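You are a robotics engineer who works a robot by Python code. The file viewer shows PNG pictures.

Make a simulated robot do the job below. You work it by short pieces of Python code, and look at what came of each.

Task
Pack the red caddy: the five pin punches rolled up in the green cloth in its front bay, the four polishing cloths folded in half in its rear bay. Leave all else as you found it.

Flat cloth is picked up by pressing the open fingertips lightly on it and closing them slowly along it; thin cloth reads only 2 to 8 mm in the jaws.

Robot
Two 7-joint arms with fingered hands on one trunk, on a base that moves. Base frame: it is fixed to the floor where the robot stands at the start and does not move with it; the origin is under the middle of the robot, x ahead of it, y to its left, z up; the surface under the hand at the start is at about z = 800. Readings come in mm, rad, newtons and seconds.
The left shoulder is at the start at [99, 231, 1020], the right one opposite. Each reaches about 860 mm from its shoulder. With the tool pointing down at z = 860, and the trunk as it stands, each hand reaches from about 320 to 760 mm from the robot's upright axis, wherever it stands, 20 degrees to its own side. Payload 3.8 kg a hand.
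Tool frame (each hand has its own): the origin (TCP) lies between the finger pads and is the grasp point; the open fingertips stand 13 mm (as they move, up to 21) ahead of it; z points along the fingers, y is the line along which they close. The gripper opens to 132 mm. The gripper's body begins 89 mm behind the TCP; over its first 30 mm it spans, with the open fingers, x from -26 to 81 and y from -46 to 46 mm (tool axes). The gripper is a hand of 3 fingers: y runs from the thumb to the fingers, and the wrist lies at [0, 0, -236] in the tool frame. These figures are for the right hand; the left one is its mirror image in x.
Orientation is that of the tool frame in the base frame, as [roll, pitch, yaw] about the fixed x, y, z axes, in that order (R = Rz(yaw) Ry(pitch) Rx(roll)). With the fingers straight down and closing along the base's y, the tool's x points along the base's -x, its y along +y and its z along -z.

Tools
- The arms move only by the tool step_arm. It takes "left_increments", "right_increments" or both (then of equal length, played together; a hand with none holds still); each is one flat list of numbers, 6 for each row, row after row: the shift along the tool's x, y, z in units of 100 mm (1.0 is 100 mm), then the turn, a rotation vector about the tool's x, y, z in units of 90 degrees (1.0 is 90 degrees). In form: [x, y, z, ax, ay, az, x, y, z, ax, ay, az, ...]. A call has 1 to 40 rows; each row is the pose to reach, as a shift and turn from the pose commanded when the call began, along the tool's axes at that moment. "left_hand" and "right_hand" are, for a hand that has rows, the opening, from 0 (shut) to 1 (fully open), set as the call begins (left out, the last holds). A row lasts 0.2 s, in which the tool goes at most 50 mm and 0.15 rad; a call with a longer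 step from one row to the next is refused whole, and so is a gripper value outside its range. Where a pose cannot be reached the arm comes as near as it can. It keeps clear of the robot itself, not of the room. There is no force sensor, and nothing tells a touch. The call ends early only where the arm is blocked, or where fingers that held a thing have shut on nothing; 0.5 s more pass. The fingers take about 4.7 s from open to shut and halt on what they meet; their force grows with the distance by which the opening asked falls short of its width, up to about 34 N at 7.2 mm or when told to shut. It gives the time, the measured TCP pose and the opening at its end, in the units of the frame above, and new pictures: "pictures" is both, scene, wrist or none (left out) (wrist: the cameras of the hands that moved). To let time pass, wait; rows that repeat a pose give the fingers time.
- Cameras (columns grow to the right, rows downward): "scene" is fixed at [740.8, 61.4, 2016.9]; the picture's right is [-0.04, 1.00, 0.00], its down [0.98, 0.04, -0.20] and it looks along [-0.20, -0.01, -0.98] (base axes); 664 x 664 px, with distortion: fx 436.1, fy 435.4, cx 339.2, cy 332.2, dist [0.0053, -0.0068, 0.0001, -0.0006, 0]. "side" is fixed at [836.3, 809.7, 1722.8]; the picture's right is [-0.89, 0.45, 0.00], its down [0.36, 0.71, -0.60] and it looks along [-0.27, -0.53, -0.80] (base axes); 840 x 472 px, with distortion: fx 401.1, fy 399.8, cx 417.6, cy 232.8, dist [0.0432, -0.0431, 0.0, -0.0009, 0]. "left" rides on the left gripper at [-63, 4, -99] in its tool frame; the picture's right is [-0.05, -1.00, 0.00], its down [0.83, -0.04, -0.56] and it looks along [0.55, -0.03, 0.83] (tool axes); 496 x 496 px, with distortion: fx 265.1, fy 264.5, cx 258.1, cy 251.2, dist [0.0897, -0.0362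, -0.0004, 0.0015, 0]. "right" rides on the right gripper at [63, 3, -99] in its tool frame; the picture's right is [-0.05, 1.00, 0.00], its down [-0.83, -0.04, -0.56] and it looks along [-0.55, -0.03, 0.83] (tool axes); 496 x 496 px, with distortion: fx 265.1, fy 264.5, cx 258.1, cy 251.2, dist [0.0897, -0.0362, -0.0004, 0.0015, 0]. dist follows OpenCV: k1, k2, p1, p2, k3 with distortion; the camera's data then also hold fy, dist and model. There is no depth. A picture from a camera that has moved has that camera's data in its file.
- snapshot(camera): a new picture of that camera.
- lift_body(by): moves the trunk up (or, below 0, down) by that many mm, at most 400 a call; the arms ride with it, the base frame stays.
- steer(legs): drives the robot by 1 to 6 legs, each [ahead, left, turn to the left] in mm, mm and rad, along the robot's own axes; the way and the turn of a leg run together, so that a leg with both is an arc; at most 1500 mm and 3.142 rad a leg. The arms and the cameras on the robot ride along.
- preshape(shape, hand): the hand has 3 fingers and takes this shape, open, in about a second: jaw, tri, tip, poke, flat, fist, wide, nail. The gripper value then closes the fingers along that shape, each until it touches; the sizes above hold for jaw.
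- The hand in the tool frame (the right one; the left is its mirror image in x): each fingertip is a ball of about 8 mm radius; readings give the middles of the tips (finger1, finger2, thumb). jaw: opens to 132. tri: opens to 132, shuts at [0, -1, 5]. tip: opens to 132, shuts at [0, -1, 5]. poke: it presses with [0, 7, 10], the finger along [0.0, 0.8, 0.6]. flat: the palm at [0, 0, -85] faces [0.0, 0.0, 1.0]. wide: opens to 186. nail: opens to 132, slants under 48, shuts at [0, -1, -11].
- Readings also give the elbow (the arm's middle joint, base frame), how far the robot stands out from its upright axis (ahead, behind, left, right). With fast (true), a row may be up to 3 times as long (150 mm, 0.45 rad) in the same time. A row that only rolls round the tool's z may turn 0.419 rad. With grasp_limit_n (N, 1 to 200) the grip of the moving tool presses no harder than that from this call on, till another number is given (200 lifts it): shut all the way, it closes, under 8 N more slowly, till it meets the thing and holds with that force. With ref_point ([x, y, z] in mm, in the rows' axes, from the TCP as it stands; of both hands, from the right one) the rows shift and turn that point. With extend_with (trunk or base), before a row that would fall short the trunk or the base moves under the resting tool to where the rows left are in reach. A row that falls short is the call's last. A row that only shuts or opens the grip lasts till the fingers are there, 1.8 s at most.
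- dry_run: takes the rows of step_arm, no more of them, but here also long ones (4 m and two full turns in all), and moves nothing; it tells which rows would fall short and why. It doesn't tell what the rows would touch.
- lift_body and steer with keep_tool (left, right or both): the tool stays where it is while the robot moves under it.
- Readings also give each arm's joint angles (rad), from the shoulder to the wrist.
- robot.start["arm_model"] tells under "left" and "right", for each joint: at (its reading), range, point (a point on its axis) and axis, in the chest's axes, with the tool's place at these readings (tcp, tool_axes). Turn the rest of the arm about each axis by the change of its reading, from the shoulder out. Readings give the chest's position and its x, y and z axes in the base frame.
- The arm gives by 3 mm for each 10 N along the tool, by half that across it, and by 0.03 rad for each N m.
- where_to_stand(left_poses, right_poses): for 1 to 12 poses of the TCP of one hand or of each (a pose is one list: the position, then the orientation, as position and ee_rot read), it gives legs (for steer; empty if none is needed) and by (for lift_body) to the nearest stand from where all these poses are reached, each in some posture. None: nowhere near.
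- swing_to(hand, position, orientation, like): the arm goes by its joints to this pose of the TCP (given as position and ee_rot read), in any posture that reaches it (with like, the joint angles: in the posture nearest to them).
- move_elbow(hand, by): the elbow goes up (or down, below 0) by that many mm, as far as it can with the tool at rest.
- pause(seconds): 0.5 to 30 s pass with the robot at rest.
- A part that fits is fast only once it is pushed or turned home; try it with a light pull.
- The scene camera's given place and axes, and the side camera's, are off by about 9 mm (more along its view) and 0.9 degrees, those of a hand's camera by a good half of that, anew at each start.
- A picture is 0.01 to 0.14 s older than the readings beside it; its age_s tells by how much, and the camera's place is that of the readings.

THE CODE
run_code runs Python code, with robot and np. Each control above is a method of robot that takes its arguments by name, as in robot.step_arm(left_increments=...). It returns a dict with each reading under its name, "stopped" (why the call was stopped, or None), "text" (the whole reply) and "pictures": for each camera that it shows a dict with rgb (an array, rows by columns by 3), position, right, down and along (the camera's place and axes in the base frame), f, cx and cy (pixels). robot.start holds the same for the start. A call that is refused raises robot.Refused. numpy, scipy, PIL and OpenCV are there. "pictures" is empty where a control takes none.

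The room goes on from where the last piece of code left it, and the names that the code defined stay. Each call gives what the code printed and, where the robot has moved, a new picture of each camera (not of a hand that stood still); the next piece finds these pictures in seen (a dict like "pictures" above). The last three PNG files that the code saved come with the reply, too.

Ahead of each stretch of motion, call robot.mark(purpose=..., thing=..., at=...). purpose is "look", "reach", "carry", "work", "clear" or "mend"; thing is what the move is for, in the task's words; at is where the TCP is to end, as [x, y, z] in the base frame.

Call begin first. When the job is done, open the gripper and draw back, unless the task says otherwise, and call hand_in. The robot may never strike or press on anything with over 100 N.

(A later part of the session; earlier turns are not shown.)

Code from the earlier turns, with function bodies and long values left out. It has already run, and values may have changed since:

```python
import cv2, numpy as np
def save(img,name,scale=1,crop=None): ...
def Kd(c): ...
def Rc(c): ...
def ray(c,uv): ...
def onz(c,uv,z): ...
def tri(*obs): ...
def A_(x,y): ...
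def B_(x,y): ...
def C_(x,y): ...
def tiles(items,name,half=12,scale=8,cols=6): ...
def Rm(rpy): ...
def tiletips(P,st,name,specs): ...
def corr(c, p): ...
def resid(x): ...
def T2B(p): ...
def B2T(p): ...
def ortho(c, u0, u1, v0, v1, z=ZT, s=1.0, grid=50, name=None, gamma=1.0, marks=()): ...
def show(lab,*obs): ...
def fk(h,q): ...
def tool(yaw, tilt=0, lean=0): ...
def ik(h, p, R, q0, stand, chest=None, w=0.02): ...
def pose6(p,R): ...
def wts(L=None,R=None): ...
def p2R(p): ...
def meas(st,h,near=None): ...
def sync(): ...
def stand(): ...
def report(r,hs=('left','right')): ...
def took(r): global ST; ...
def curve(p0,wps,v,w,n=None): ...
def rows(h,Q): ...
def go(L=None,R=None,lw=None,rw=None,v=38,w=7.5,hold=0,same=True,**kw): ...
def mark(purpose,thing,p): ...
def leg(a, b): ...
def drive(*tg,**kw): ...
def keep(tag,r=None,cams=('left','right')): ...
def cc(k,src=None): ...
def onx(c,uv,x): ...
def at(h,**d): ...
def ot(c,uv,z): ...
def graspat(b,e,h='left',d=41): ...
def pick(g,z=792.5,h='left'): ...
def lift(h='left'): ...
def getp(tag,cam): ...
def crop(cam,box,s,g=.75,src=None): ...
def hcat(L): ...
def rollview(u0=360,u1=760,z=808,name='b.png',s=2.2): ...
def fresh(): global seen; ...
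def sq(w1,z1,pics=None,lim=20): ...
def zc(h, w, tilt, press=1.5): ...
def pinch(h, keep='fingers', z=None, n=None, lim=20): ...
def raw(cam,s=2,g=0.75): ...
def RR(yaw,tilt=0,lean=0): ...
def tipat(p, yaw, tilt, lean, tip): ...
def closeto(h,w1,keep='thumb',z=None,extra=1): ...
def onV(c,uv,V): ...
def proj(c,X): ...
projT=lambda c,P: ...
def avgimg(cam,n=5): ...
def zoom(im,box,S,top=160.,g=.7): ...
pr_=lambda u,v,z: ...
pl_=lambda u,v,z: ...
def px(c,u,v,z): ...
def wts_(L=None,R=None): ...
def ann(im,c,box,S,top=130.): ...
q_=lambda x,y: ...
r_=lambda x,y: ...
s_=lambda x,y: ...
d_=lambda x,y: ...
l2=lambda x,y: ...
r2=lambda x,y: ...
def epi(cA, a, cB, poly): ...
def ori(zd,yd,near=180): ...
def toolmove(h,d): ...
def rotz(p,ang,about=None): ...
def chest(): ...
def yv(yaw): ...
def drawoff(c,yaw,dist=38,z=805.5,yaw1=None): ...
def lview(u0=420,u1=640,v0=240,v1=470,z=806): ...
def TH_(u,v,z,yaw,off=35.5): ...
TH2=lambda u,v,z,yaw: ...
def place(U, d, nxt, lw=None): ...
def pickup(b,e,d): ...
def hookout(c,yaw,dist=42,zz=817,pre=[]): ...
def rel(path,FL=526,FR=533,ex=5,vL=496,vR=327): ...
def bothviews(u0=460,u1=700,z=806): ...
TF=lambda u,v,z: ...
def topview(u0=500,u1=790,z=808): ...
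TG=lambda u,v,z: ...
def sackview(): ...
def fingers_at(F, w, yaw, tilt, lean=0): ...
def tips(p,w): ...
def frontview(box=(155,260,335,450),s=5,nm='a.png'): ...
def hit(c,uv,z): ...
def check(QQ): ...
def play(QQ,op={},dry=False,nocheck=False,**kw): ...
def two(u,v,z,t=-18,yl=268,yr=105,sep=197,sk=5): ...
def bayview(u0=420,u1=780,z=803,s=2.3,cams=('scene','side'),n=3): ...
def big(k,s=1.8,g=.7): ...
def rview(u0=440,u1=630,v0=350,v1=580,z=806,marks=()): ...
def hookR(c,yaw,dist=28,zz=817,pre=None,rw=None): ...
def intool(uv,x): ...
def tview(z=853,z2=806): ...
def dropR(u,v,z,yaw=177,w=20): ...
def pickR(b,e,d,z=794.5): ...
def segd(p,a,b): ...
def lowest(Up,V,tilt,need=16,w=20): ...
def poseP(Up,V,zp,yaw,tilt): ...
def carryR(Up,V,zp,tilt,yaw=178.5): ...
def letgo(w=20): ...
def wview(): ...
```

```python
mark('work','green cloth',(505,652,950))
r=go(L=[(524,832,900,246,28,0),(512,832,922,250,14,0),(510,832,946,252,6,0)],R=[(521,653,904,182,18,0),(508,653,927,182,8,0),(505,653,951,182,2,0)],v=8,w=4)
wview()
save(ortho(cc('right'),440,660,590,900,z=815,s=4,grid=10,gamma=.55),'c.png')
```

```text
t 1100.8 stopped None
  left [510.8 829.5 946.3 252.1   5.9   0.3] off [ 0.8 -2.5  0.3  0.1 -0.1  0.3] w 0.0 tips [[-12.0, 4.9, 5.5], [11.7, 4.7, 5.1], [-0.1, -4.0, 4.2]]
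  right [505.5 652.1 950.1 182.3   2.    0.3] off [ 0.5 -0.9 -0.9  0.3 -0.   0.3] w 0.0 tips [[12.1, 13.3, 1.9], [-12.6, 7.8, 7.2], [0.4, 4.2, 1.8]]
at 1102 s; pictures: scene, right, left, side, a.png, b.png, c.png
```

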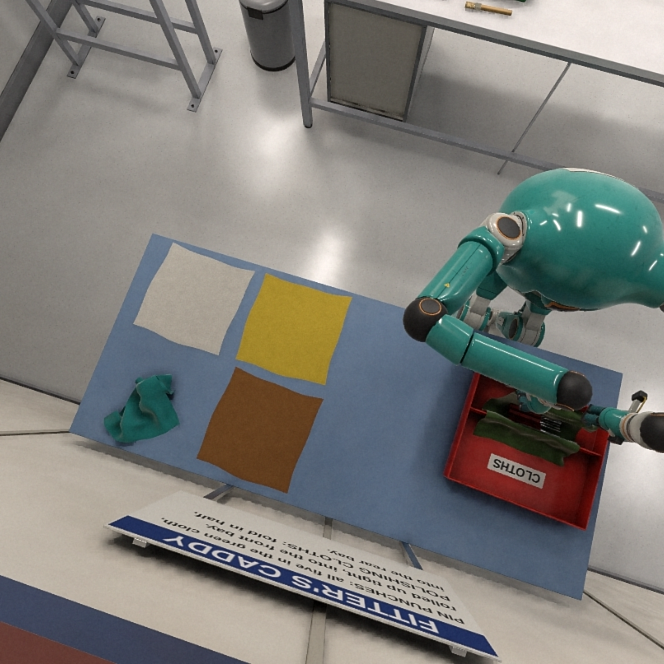

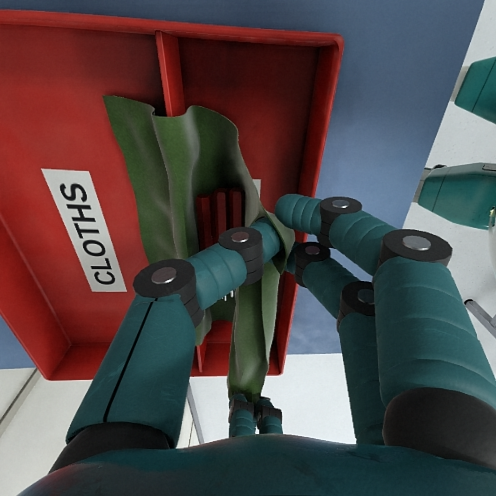

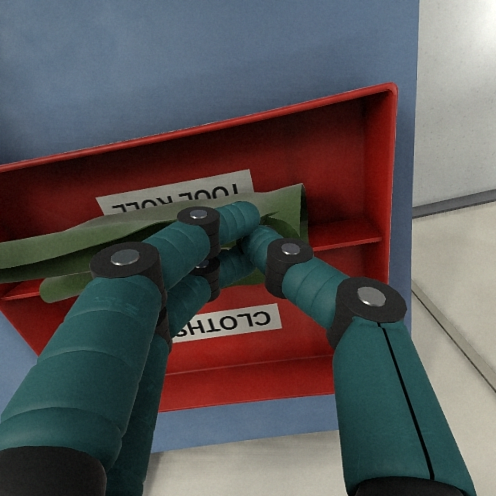

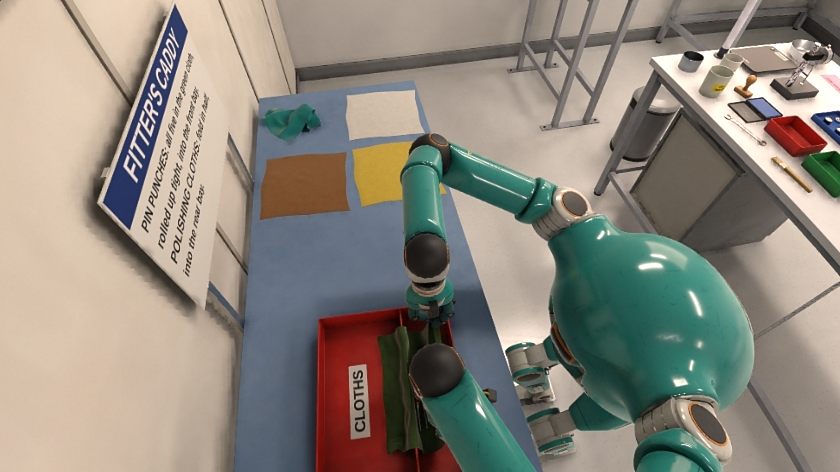

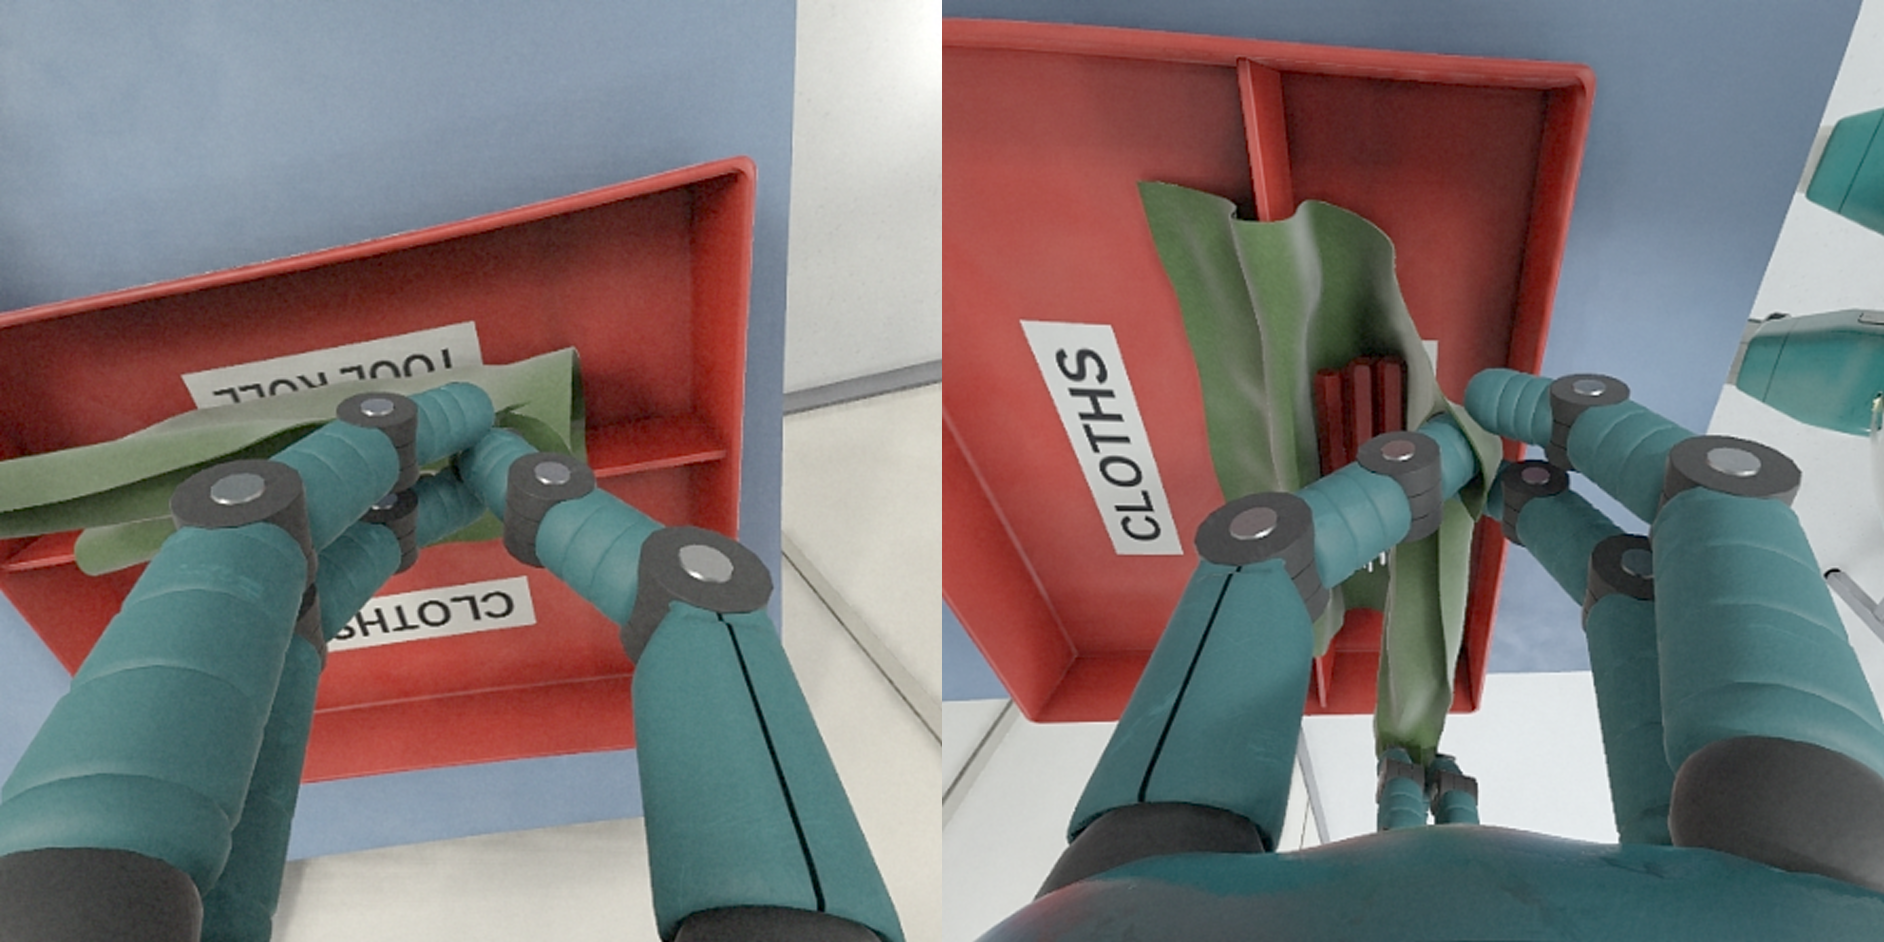

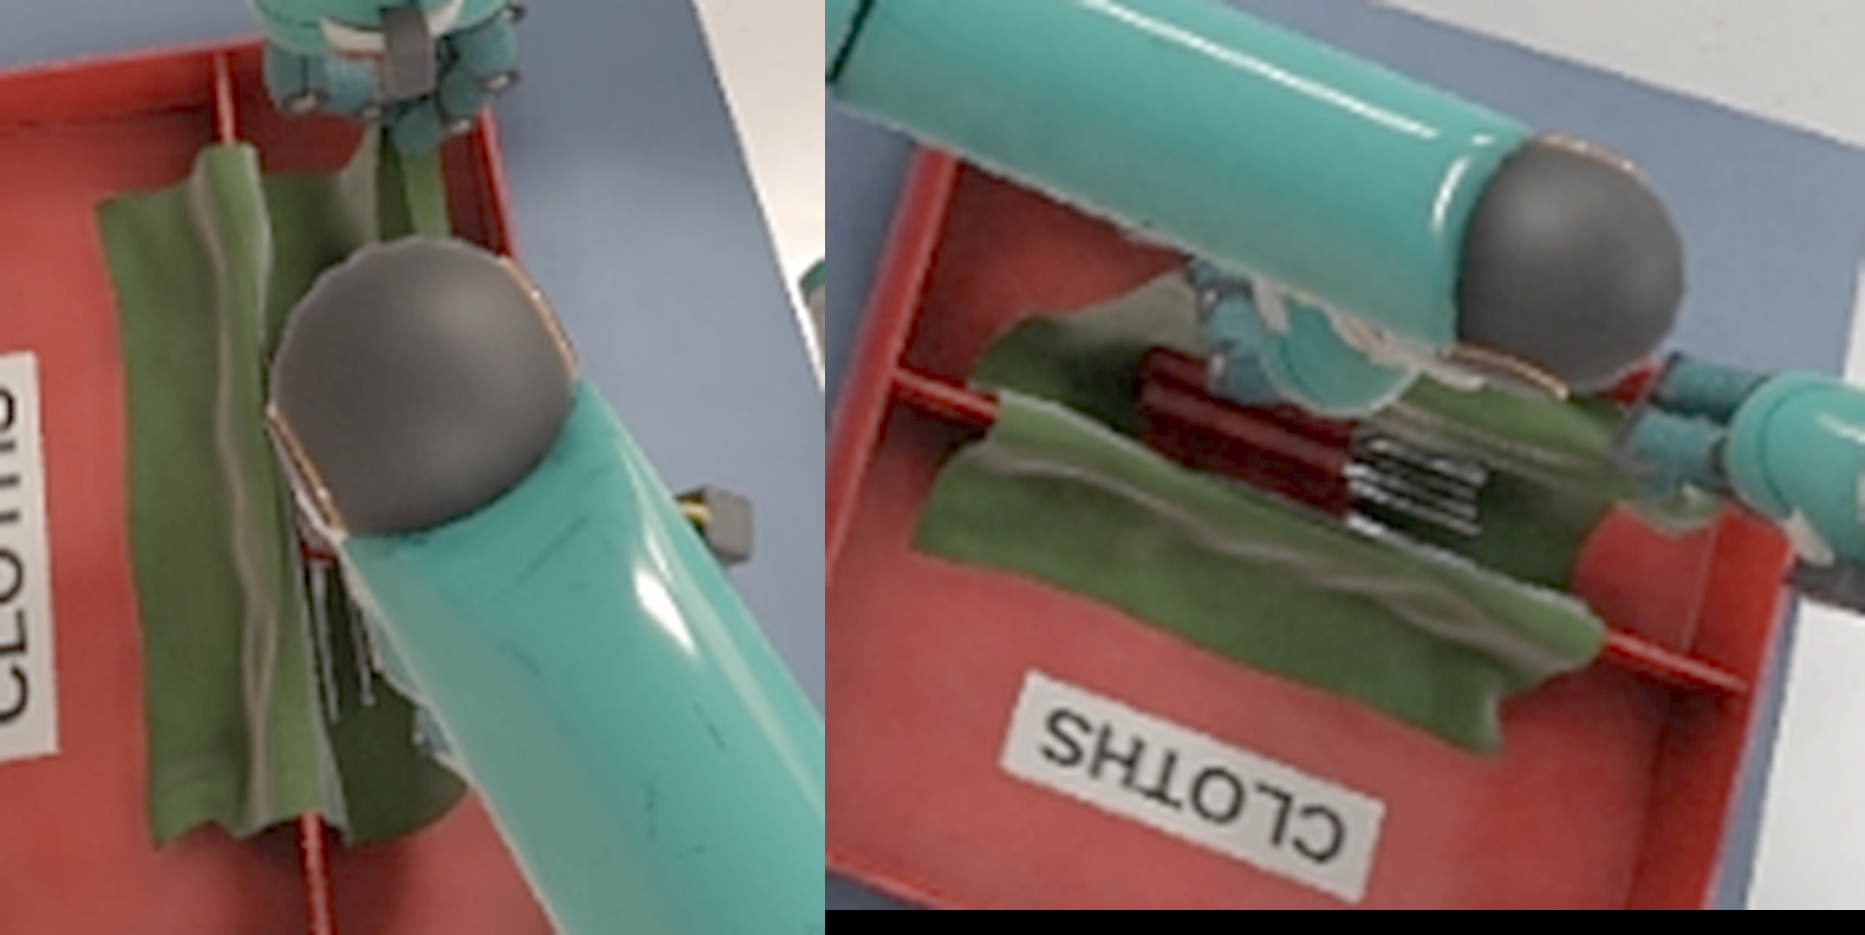

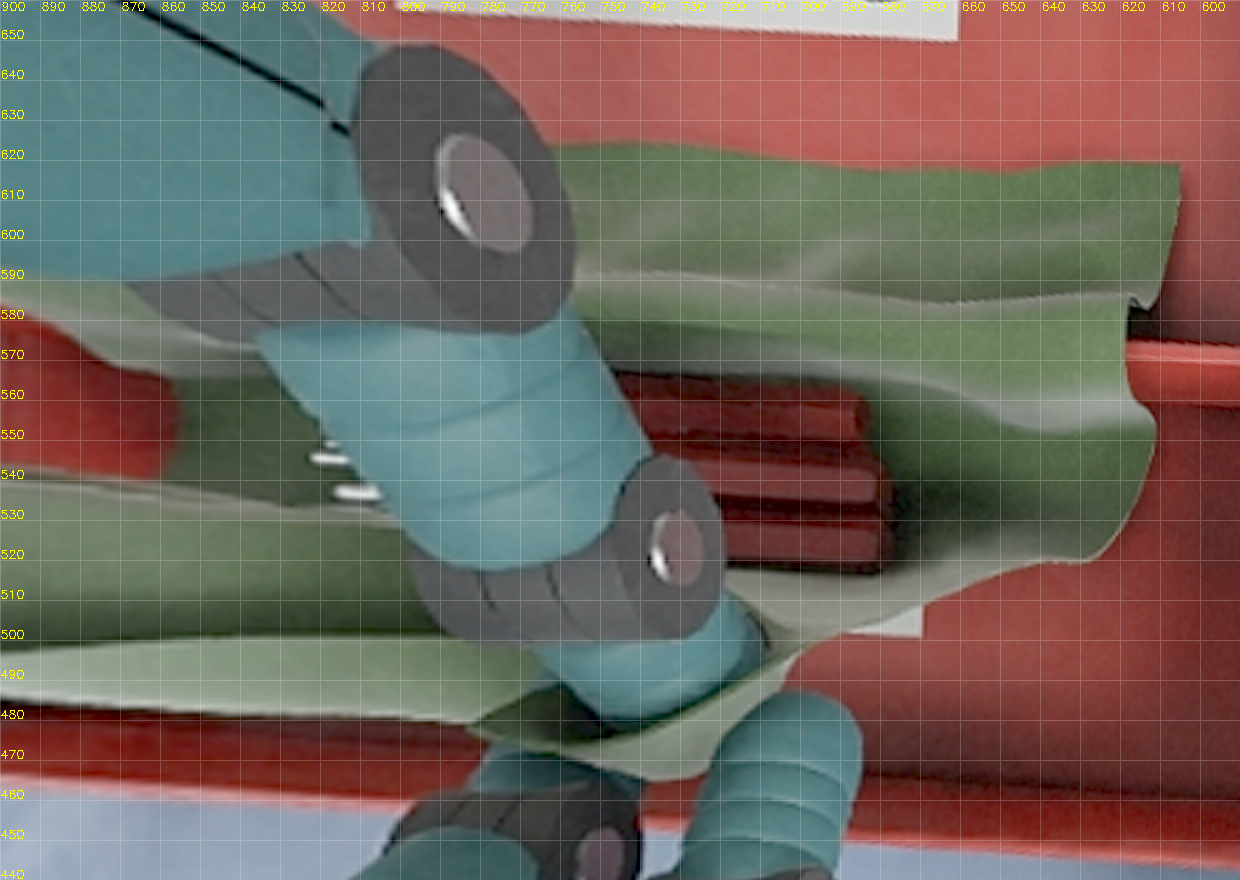

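```python
mark('work','green cloth',(500,653,993))
r=go(L=[(505,832,988,254,2,0)],R=[(500,653,993,182,-2,0)],v=7,w=4)
def hview():
    fresh()
    R_=avgimg('right',3).astype(np.uint8)
    save(hcat([crop('right',(90,60,330,400),2.8,g=.55,src={'right':{'rgb':R_}}),big('left',1.9,.6)]),'a.png')
    bayview(u0=440,u1=680,z=830,s=2.4)
hview()
```

```text
t 1103.8 stopped None
  left [505.9 829.3 987.3 253.9   2.3   0.4] off [ 0.9 -2.7 -0.7 -0.1  0.3  0.4] w 0.0 tips [[-12.0, 4.9, 5.5], [11.7, 4.7, 5.1], [-0.1, -4.0, 4.2]]
  right [501.3 651.7 992.5 182.2  -1.9   0.1] off [ 1.3 -1.3 -0.5  0.2  0.1  0.1] w 0.0 tips [[12.1, 13.3, 1.9], [-11.5, 6.8, 5.5], [0.4, 4.2, 1.8]]
at 1104 s; pictures: scene, right, left, side, a.png, b.png
```

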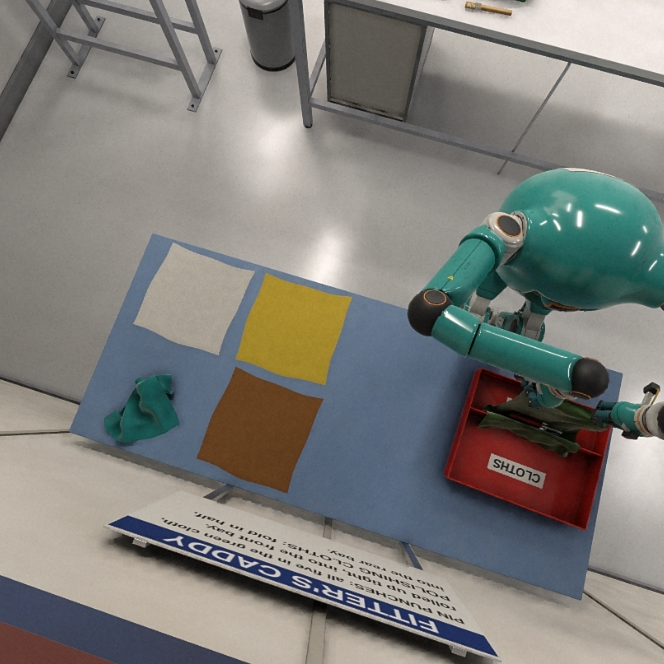

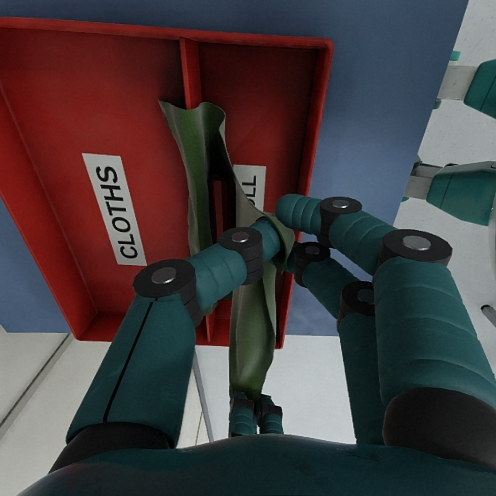

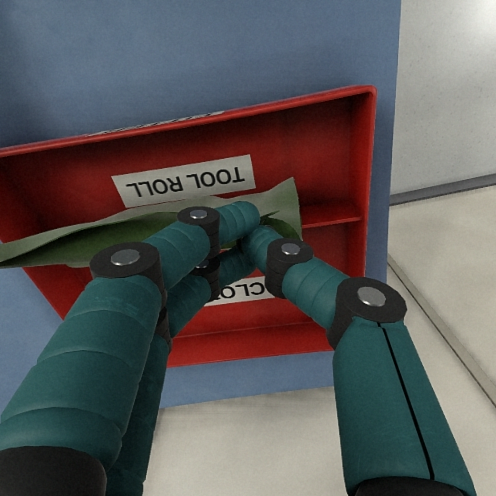

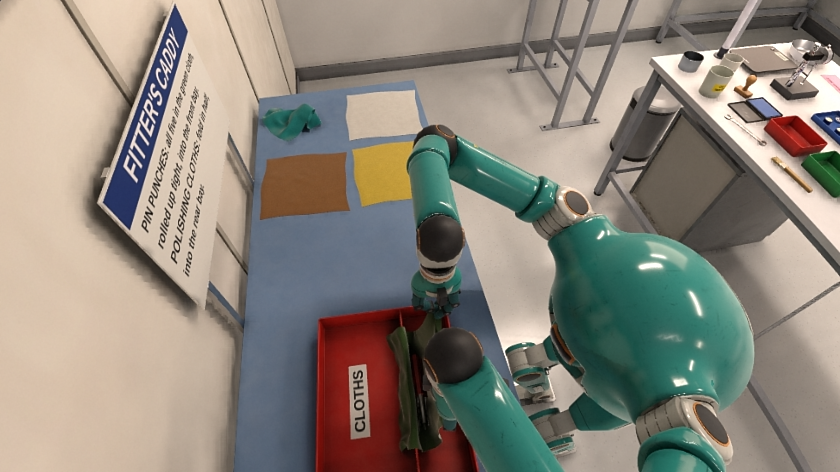

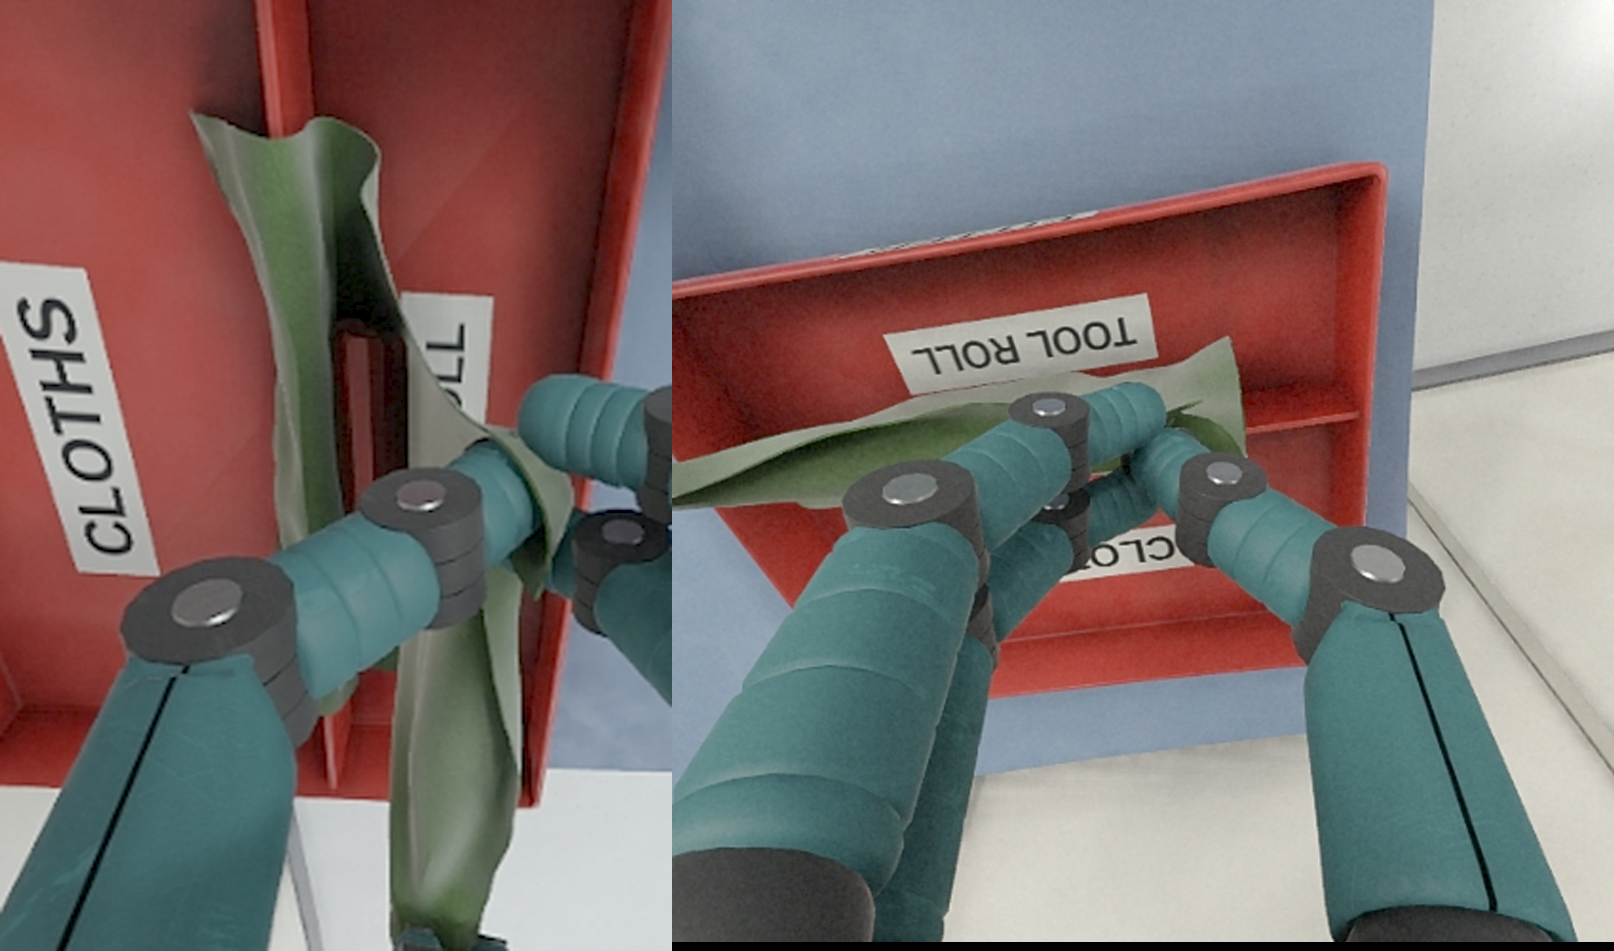

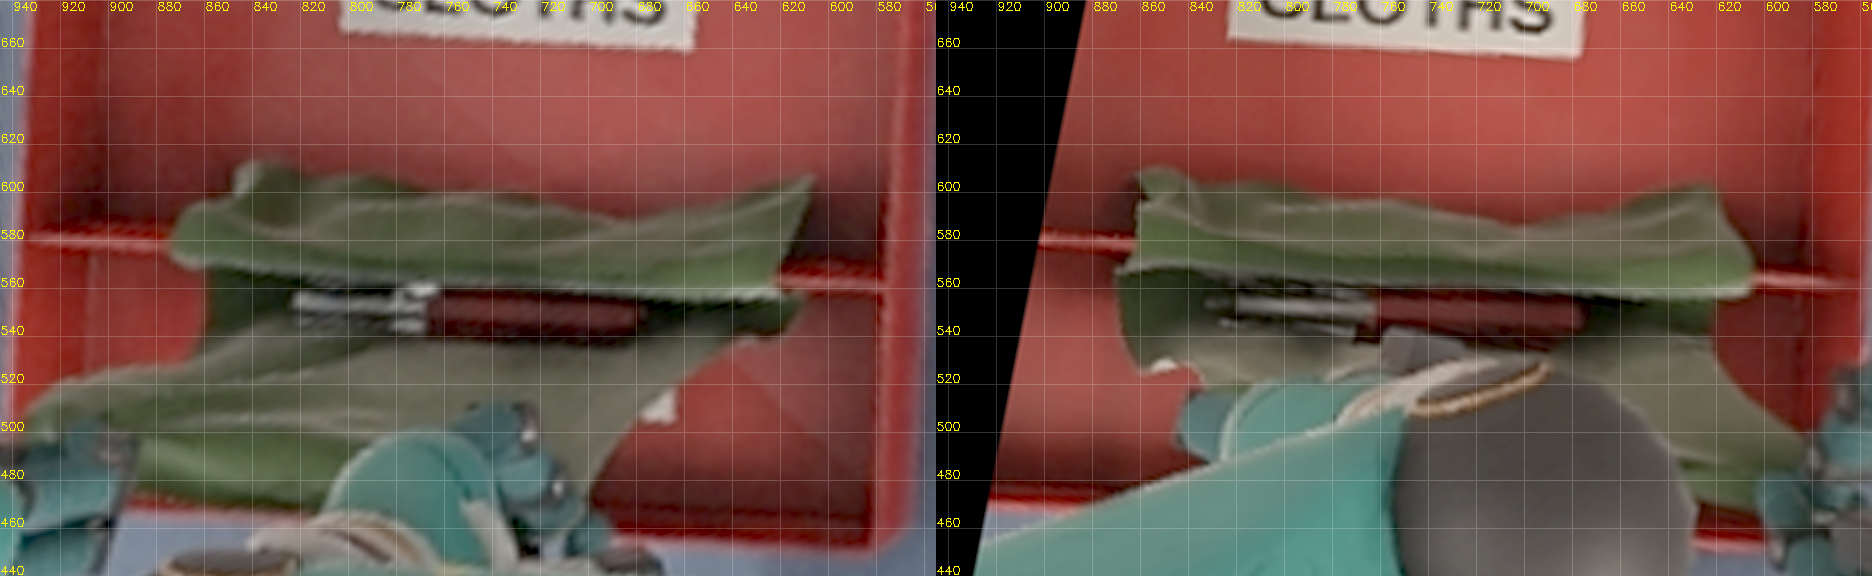

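```python
mark('work','green cloth',(488,653,1016))
r=go(L=[(493,832,1011,254,2,0)],R=[(488,653,1016,182,-2,0)],v=6,w=4)
hview()
```

```text
t 1106.0 stopped None
  left [ 493.9  829.3 1010.8  253.9    2.3    0.4] off [ 0.9 -2.7 -0.2 -0.1  0.3  0.4] w 0.0 tips [[-12.0, 4.9, 5.5], [11.7, 4.7, 5.1], [-0.1, -4.0, 4.2]]
  right [ 489.1  650.6 1015.4  182.2   -1.9    0.2] off [ 1.1 -2.4 -0.6  0.2  0.1  0.2] w 0.0 tips [[12.1, 13.3, 1.9], [-11.5, 6.8, 5.5], [0.4, 4.2, 1.8]]
at 1107 s; pictures: scene, right, left, side, a.png, b.png
```

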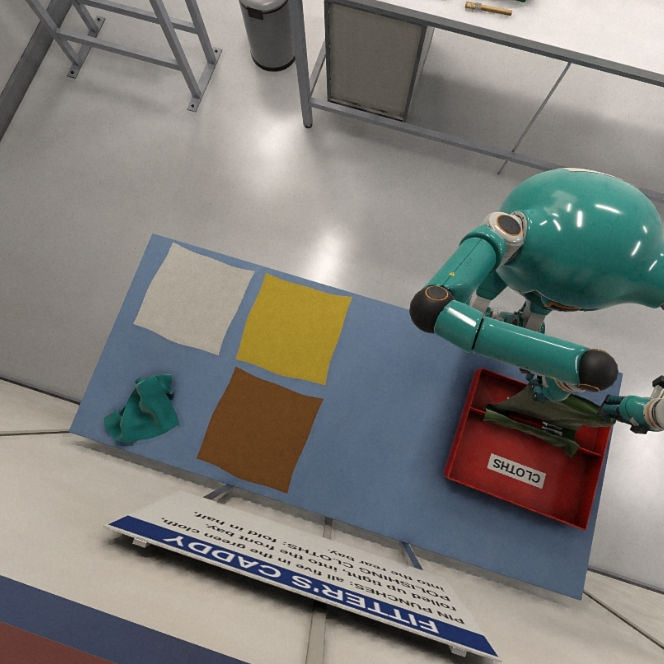

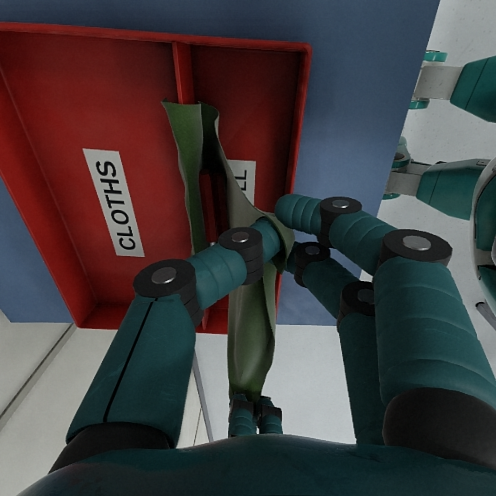

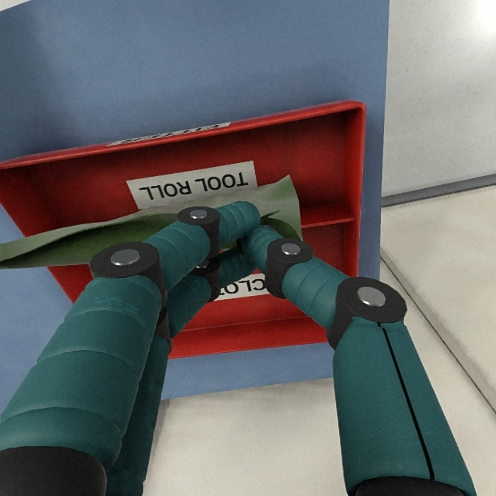

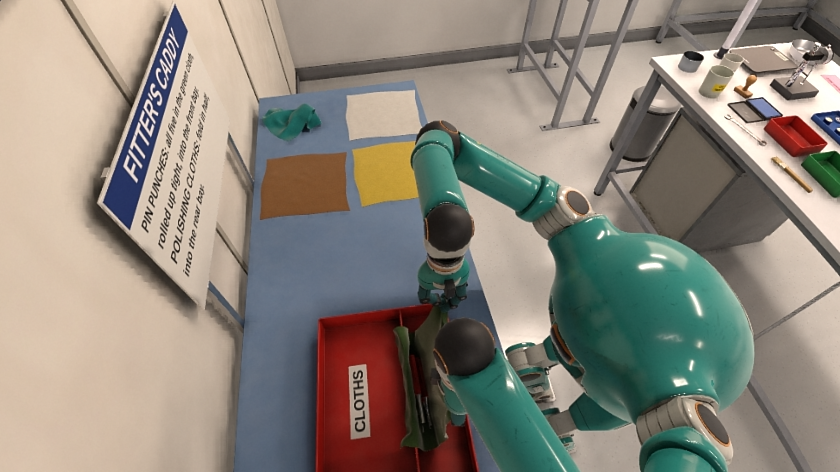

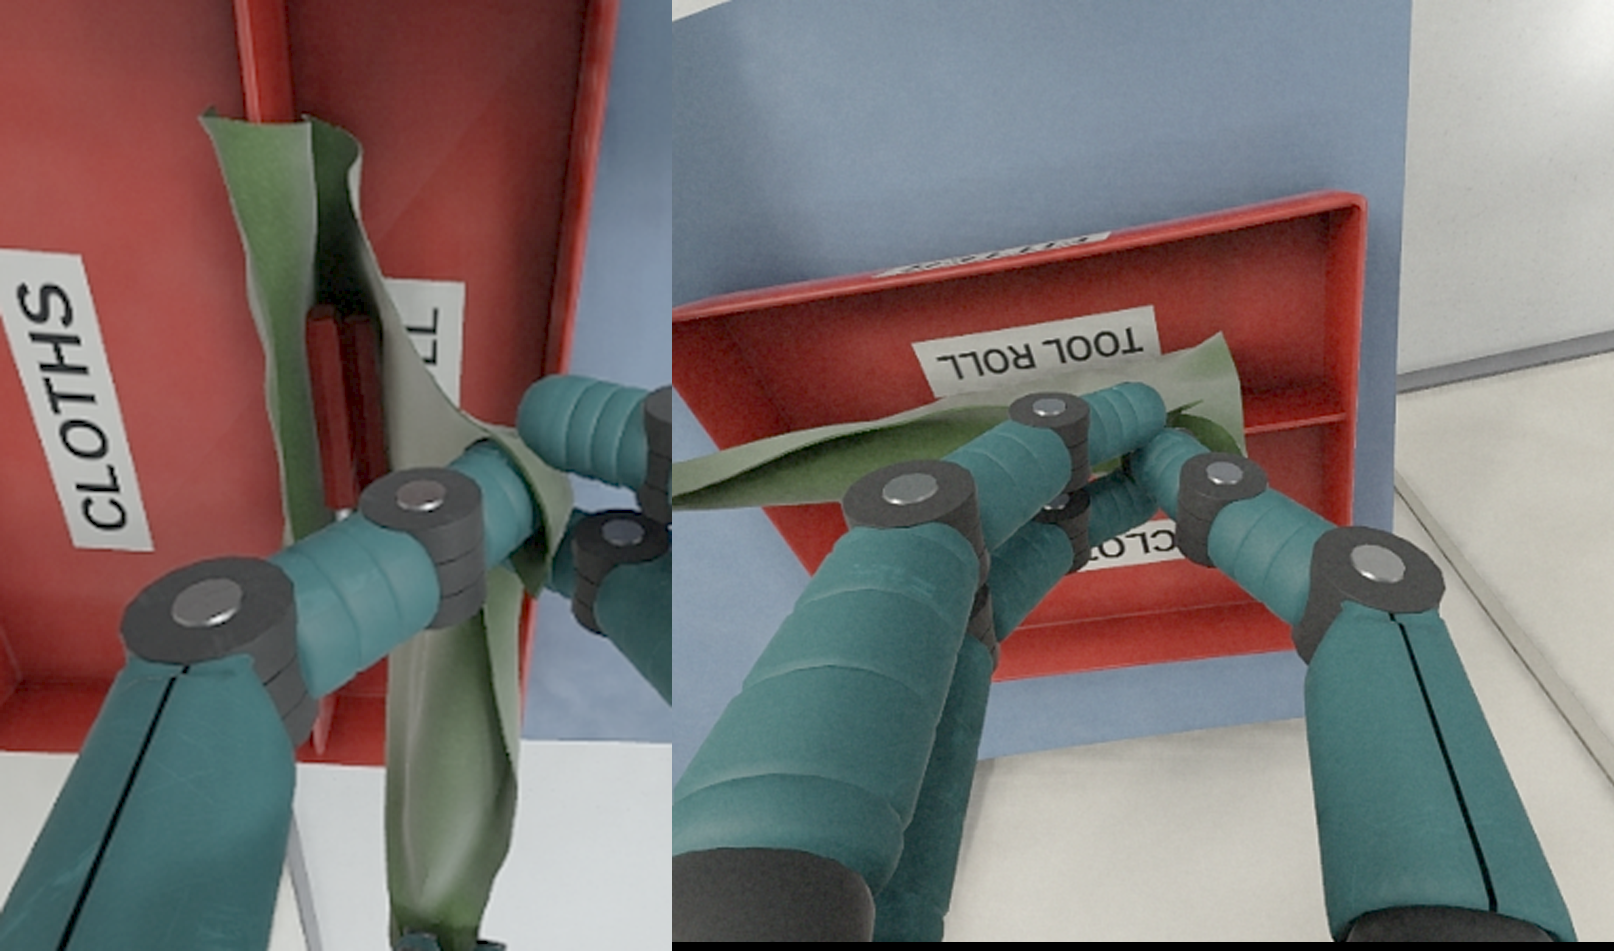

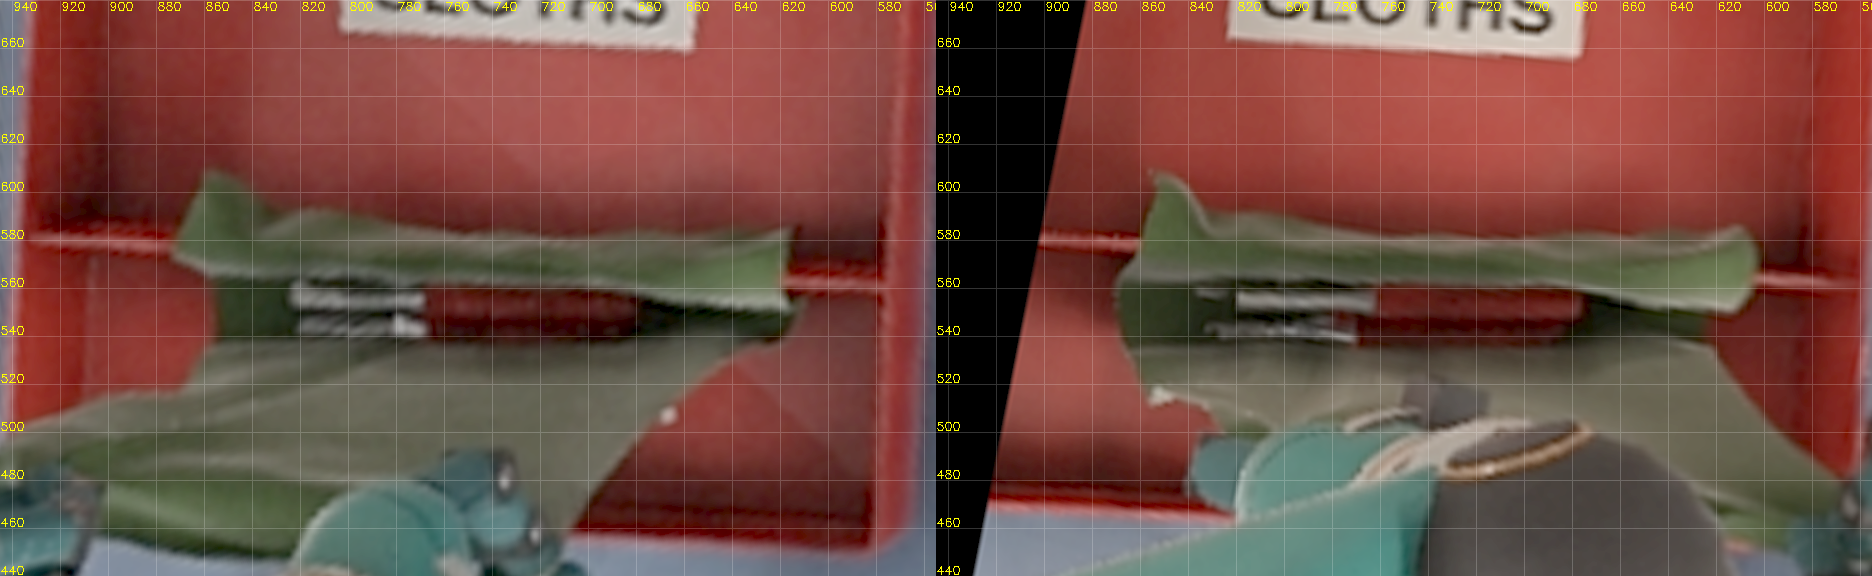

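```python
r=go(L=[(486,832,1018,254,2,0)],R=[(481,653,1023,182,-2,0)],v=5,w=4)
hview()
```

```text
t 1108.4 stopped None
  left [ 486.7  829.9 1017.7  253.9    2.3    0.4] off [ 0.7 -2.1 -0.3 -0.1  0.3  0.4] w 0.0 tips [[-12.0, 4.9, 5.5], [11.7, 4.7, 5.1], [-0.1, -4.0, 4.2]]
  right [ 481.8  650.7 1022.2  182.2   -1.9    0.2] off [ 0.8 -2.3 -0.8  0.2  0.1  0.2] w 0.0 tips [[12.1, 13.3, 1.9], [-11.5, 6.8, 5.5], [0.4, 4.2, 1.8]]
at 1109 s; pictures: scene, right, left, side, a.png, b.png
```

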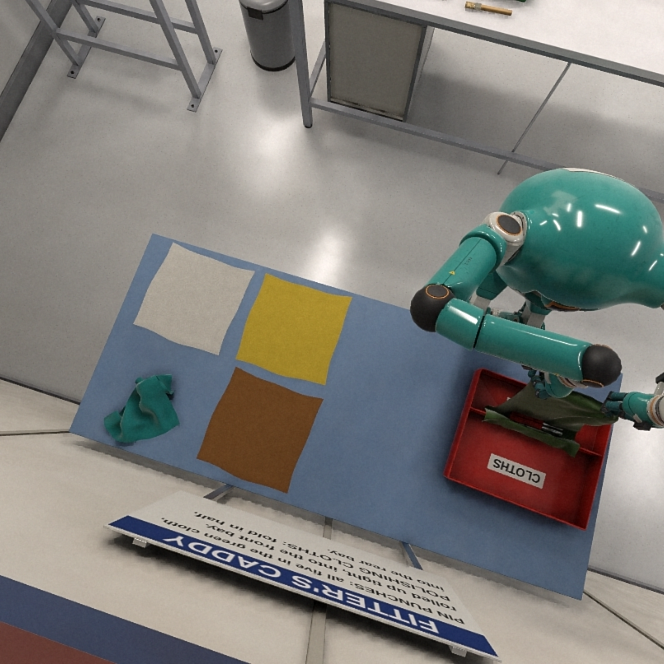

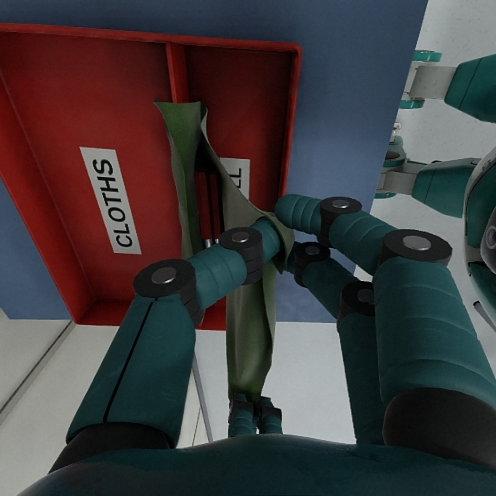

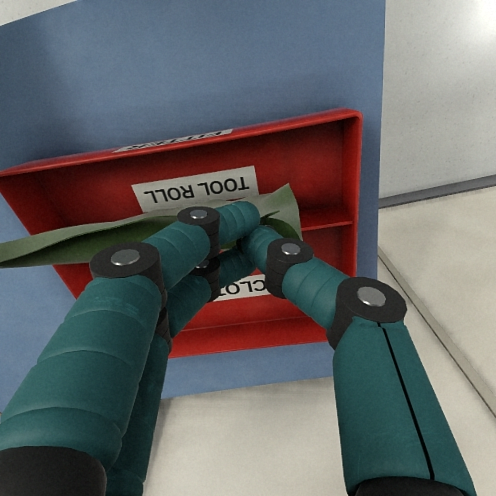

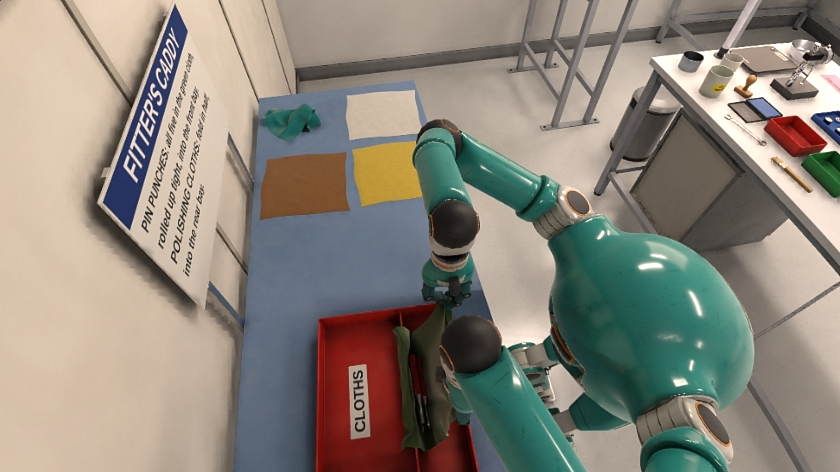

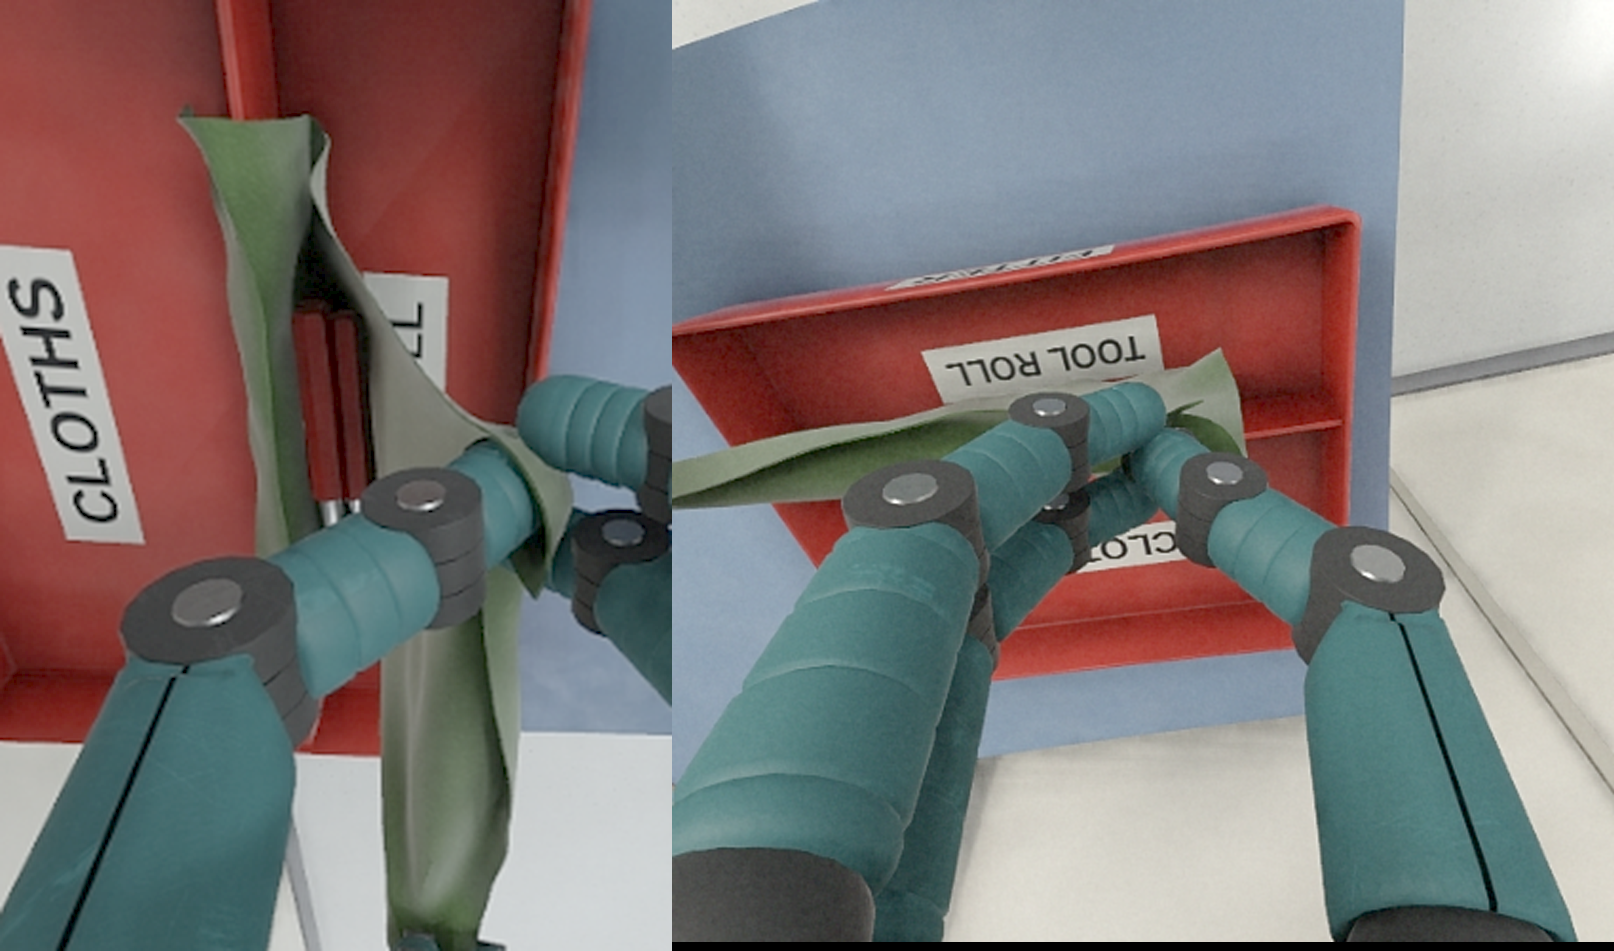

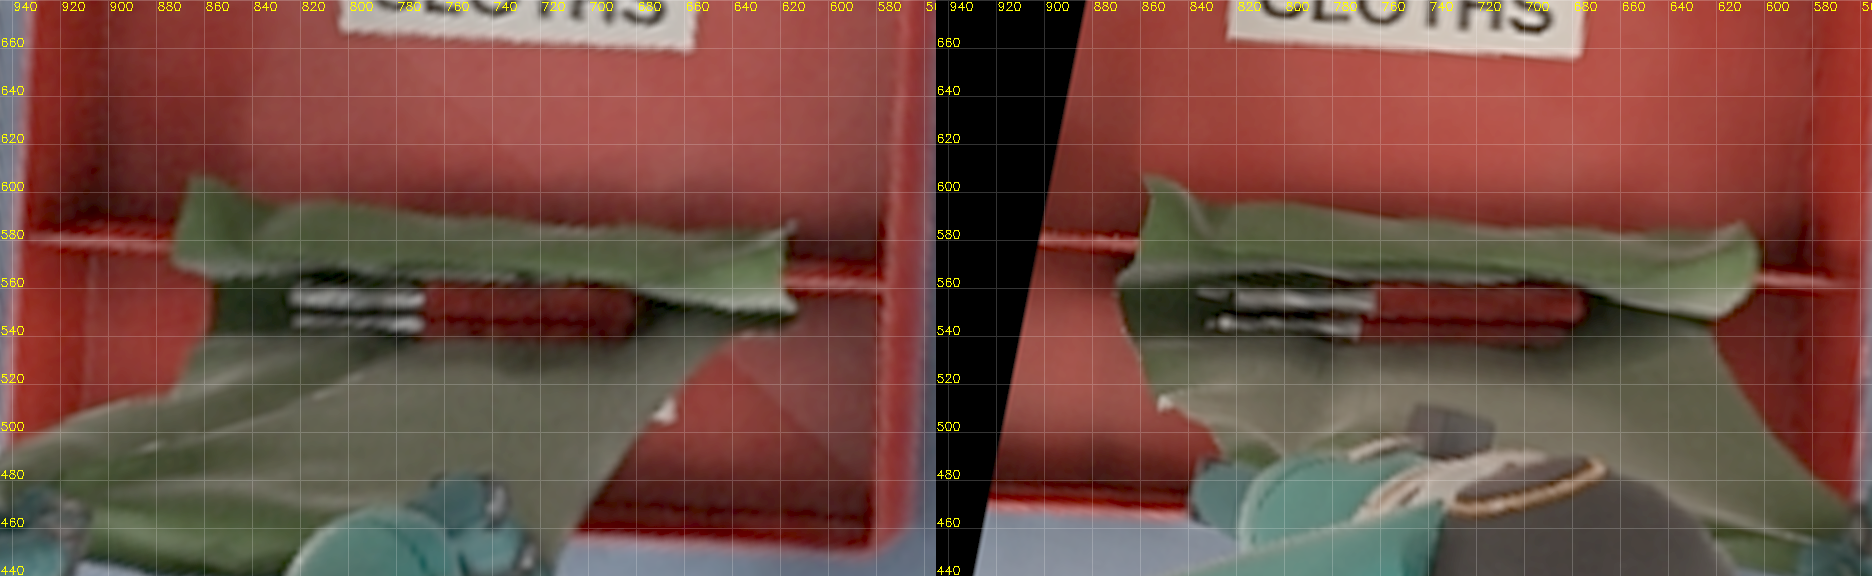

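```python
mark('work','green cloth',(440,653,940))
r=go(L=[(484,832,990,253,2,0),(474,832,955,252,3,0),(445,832,935,250,5,0)],R=[(479,653,995,182,-2,0),(469,653,960,180,0,0),(440,653,940,178,3,0)],v=8,w=4)
hview()
```

```text
t 1112.1 stopped None
  left [445.7 829.8 934.3 250.    5.    0.3] off [ 0.7 -2.2 -0.7  0.   0.   0.3] w 0.0 tips [[-12.0, 4.9, 5.5], [11.7, 4.7, 5.1], [-0.1, -4.0, 4.2]]
  right [440.8 650.9 939.9 178.    3.   -0.1] off [ 0.8 -2.1 -0.1  0.   0.  -0.1] w 0.0 tips [[12.1, 13.3, 1.9], [-11.5, 6.8, 5.5], [0.4, 4.2, 1.8]]
at 1112 s; pictures: scene, right, left, side, a.png, b.png
```

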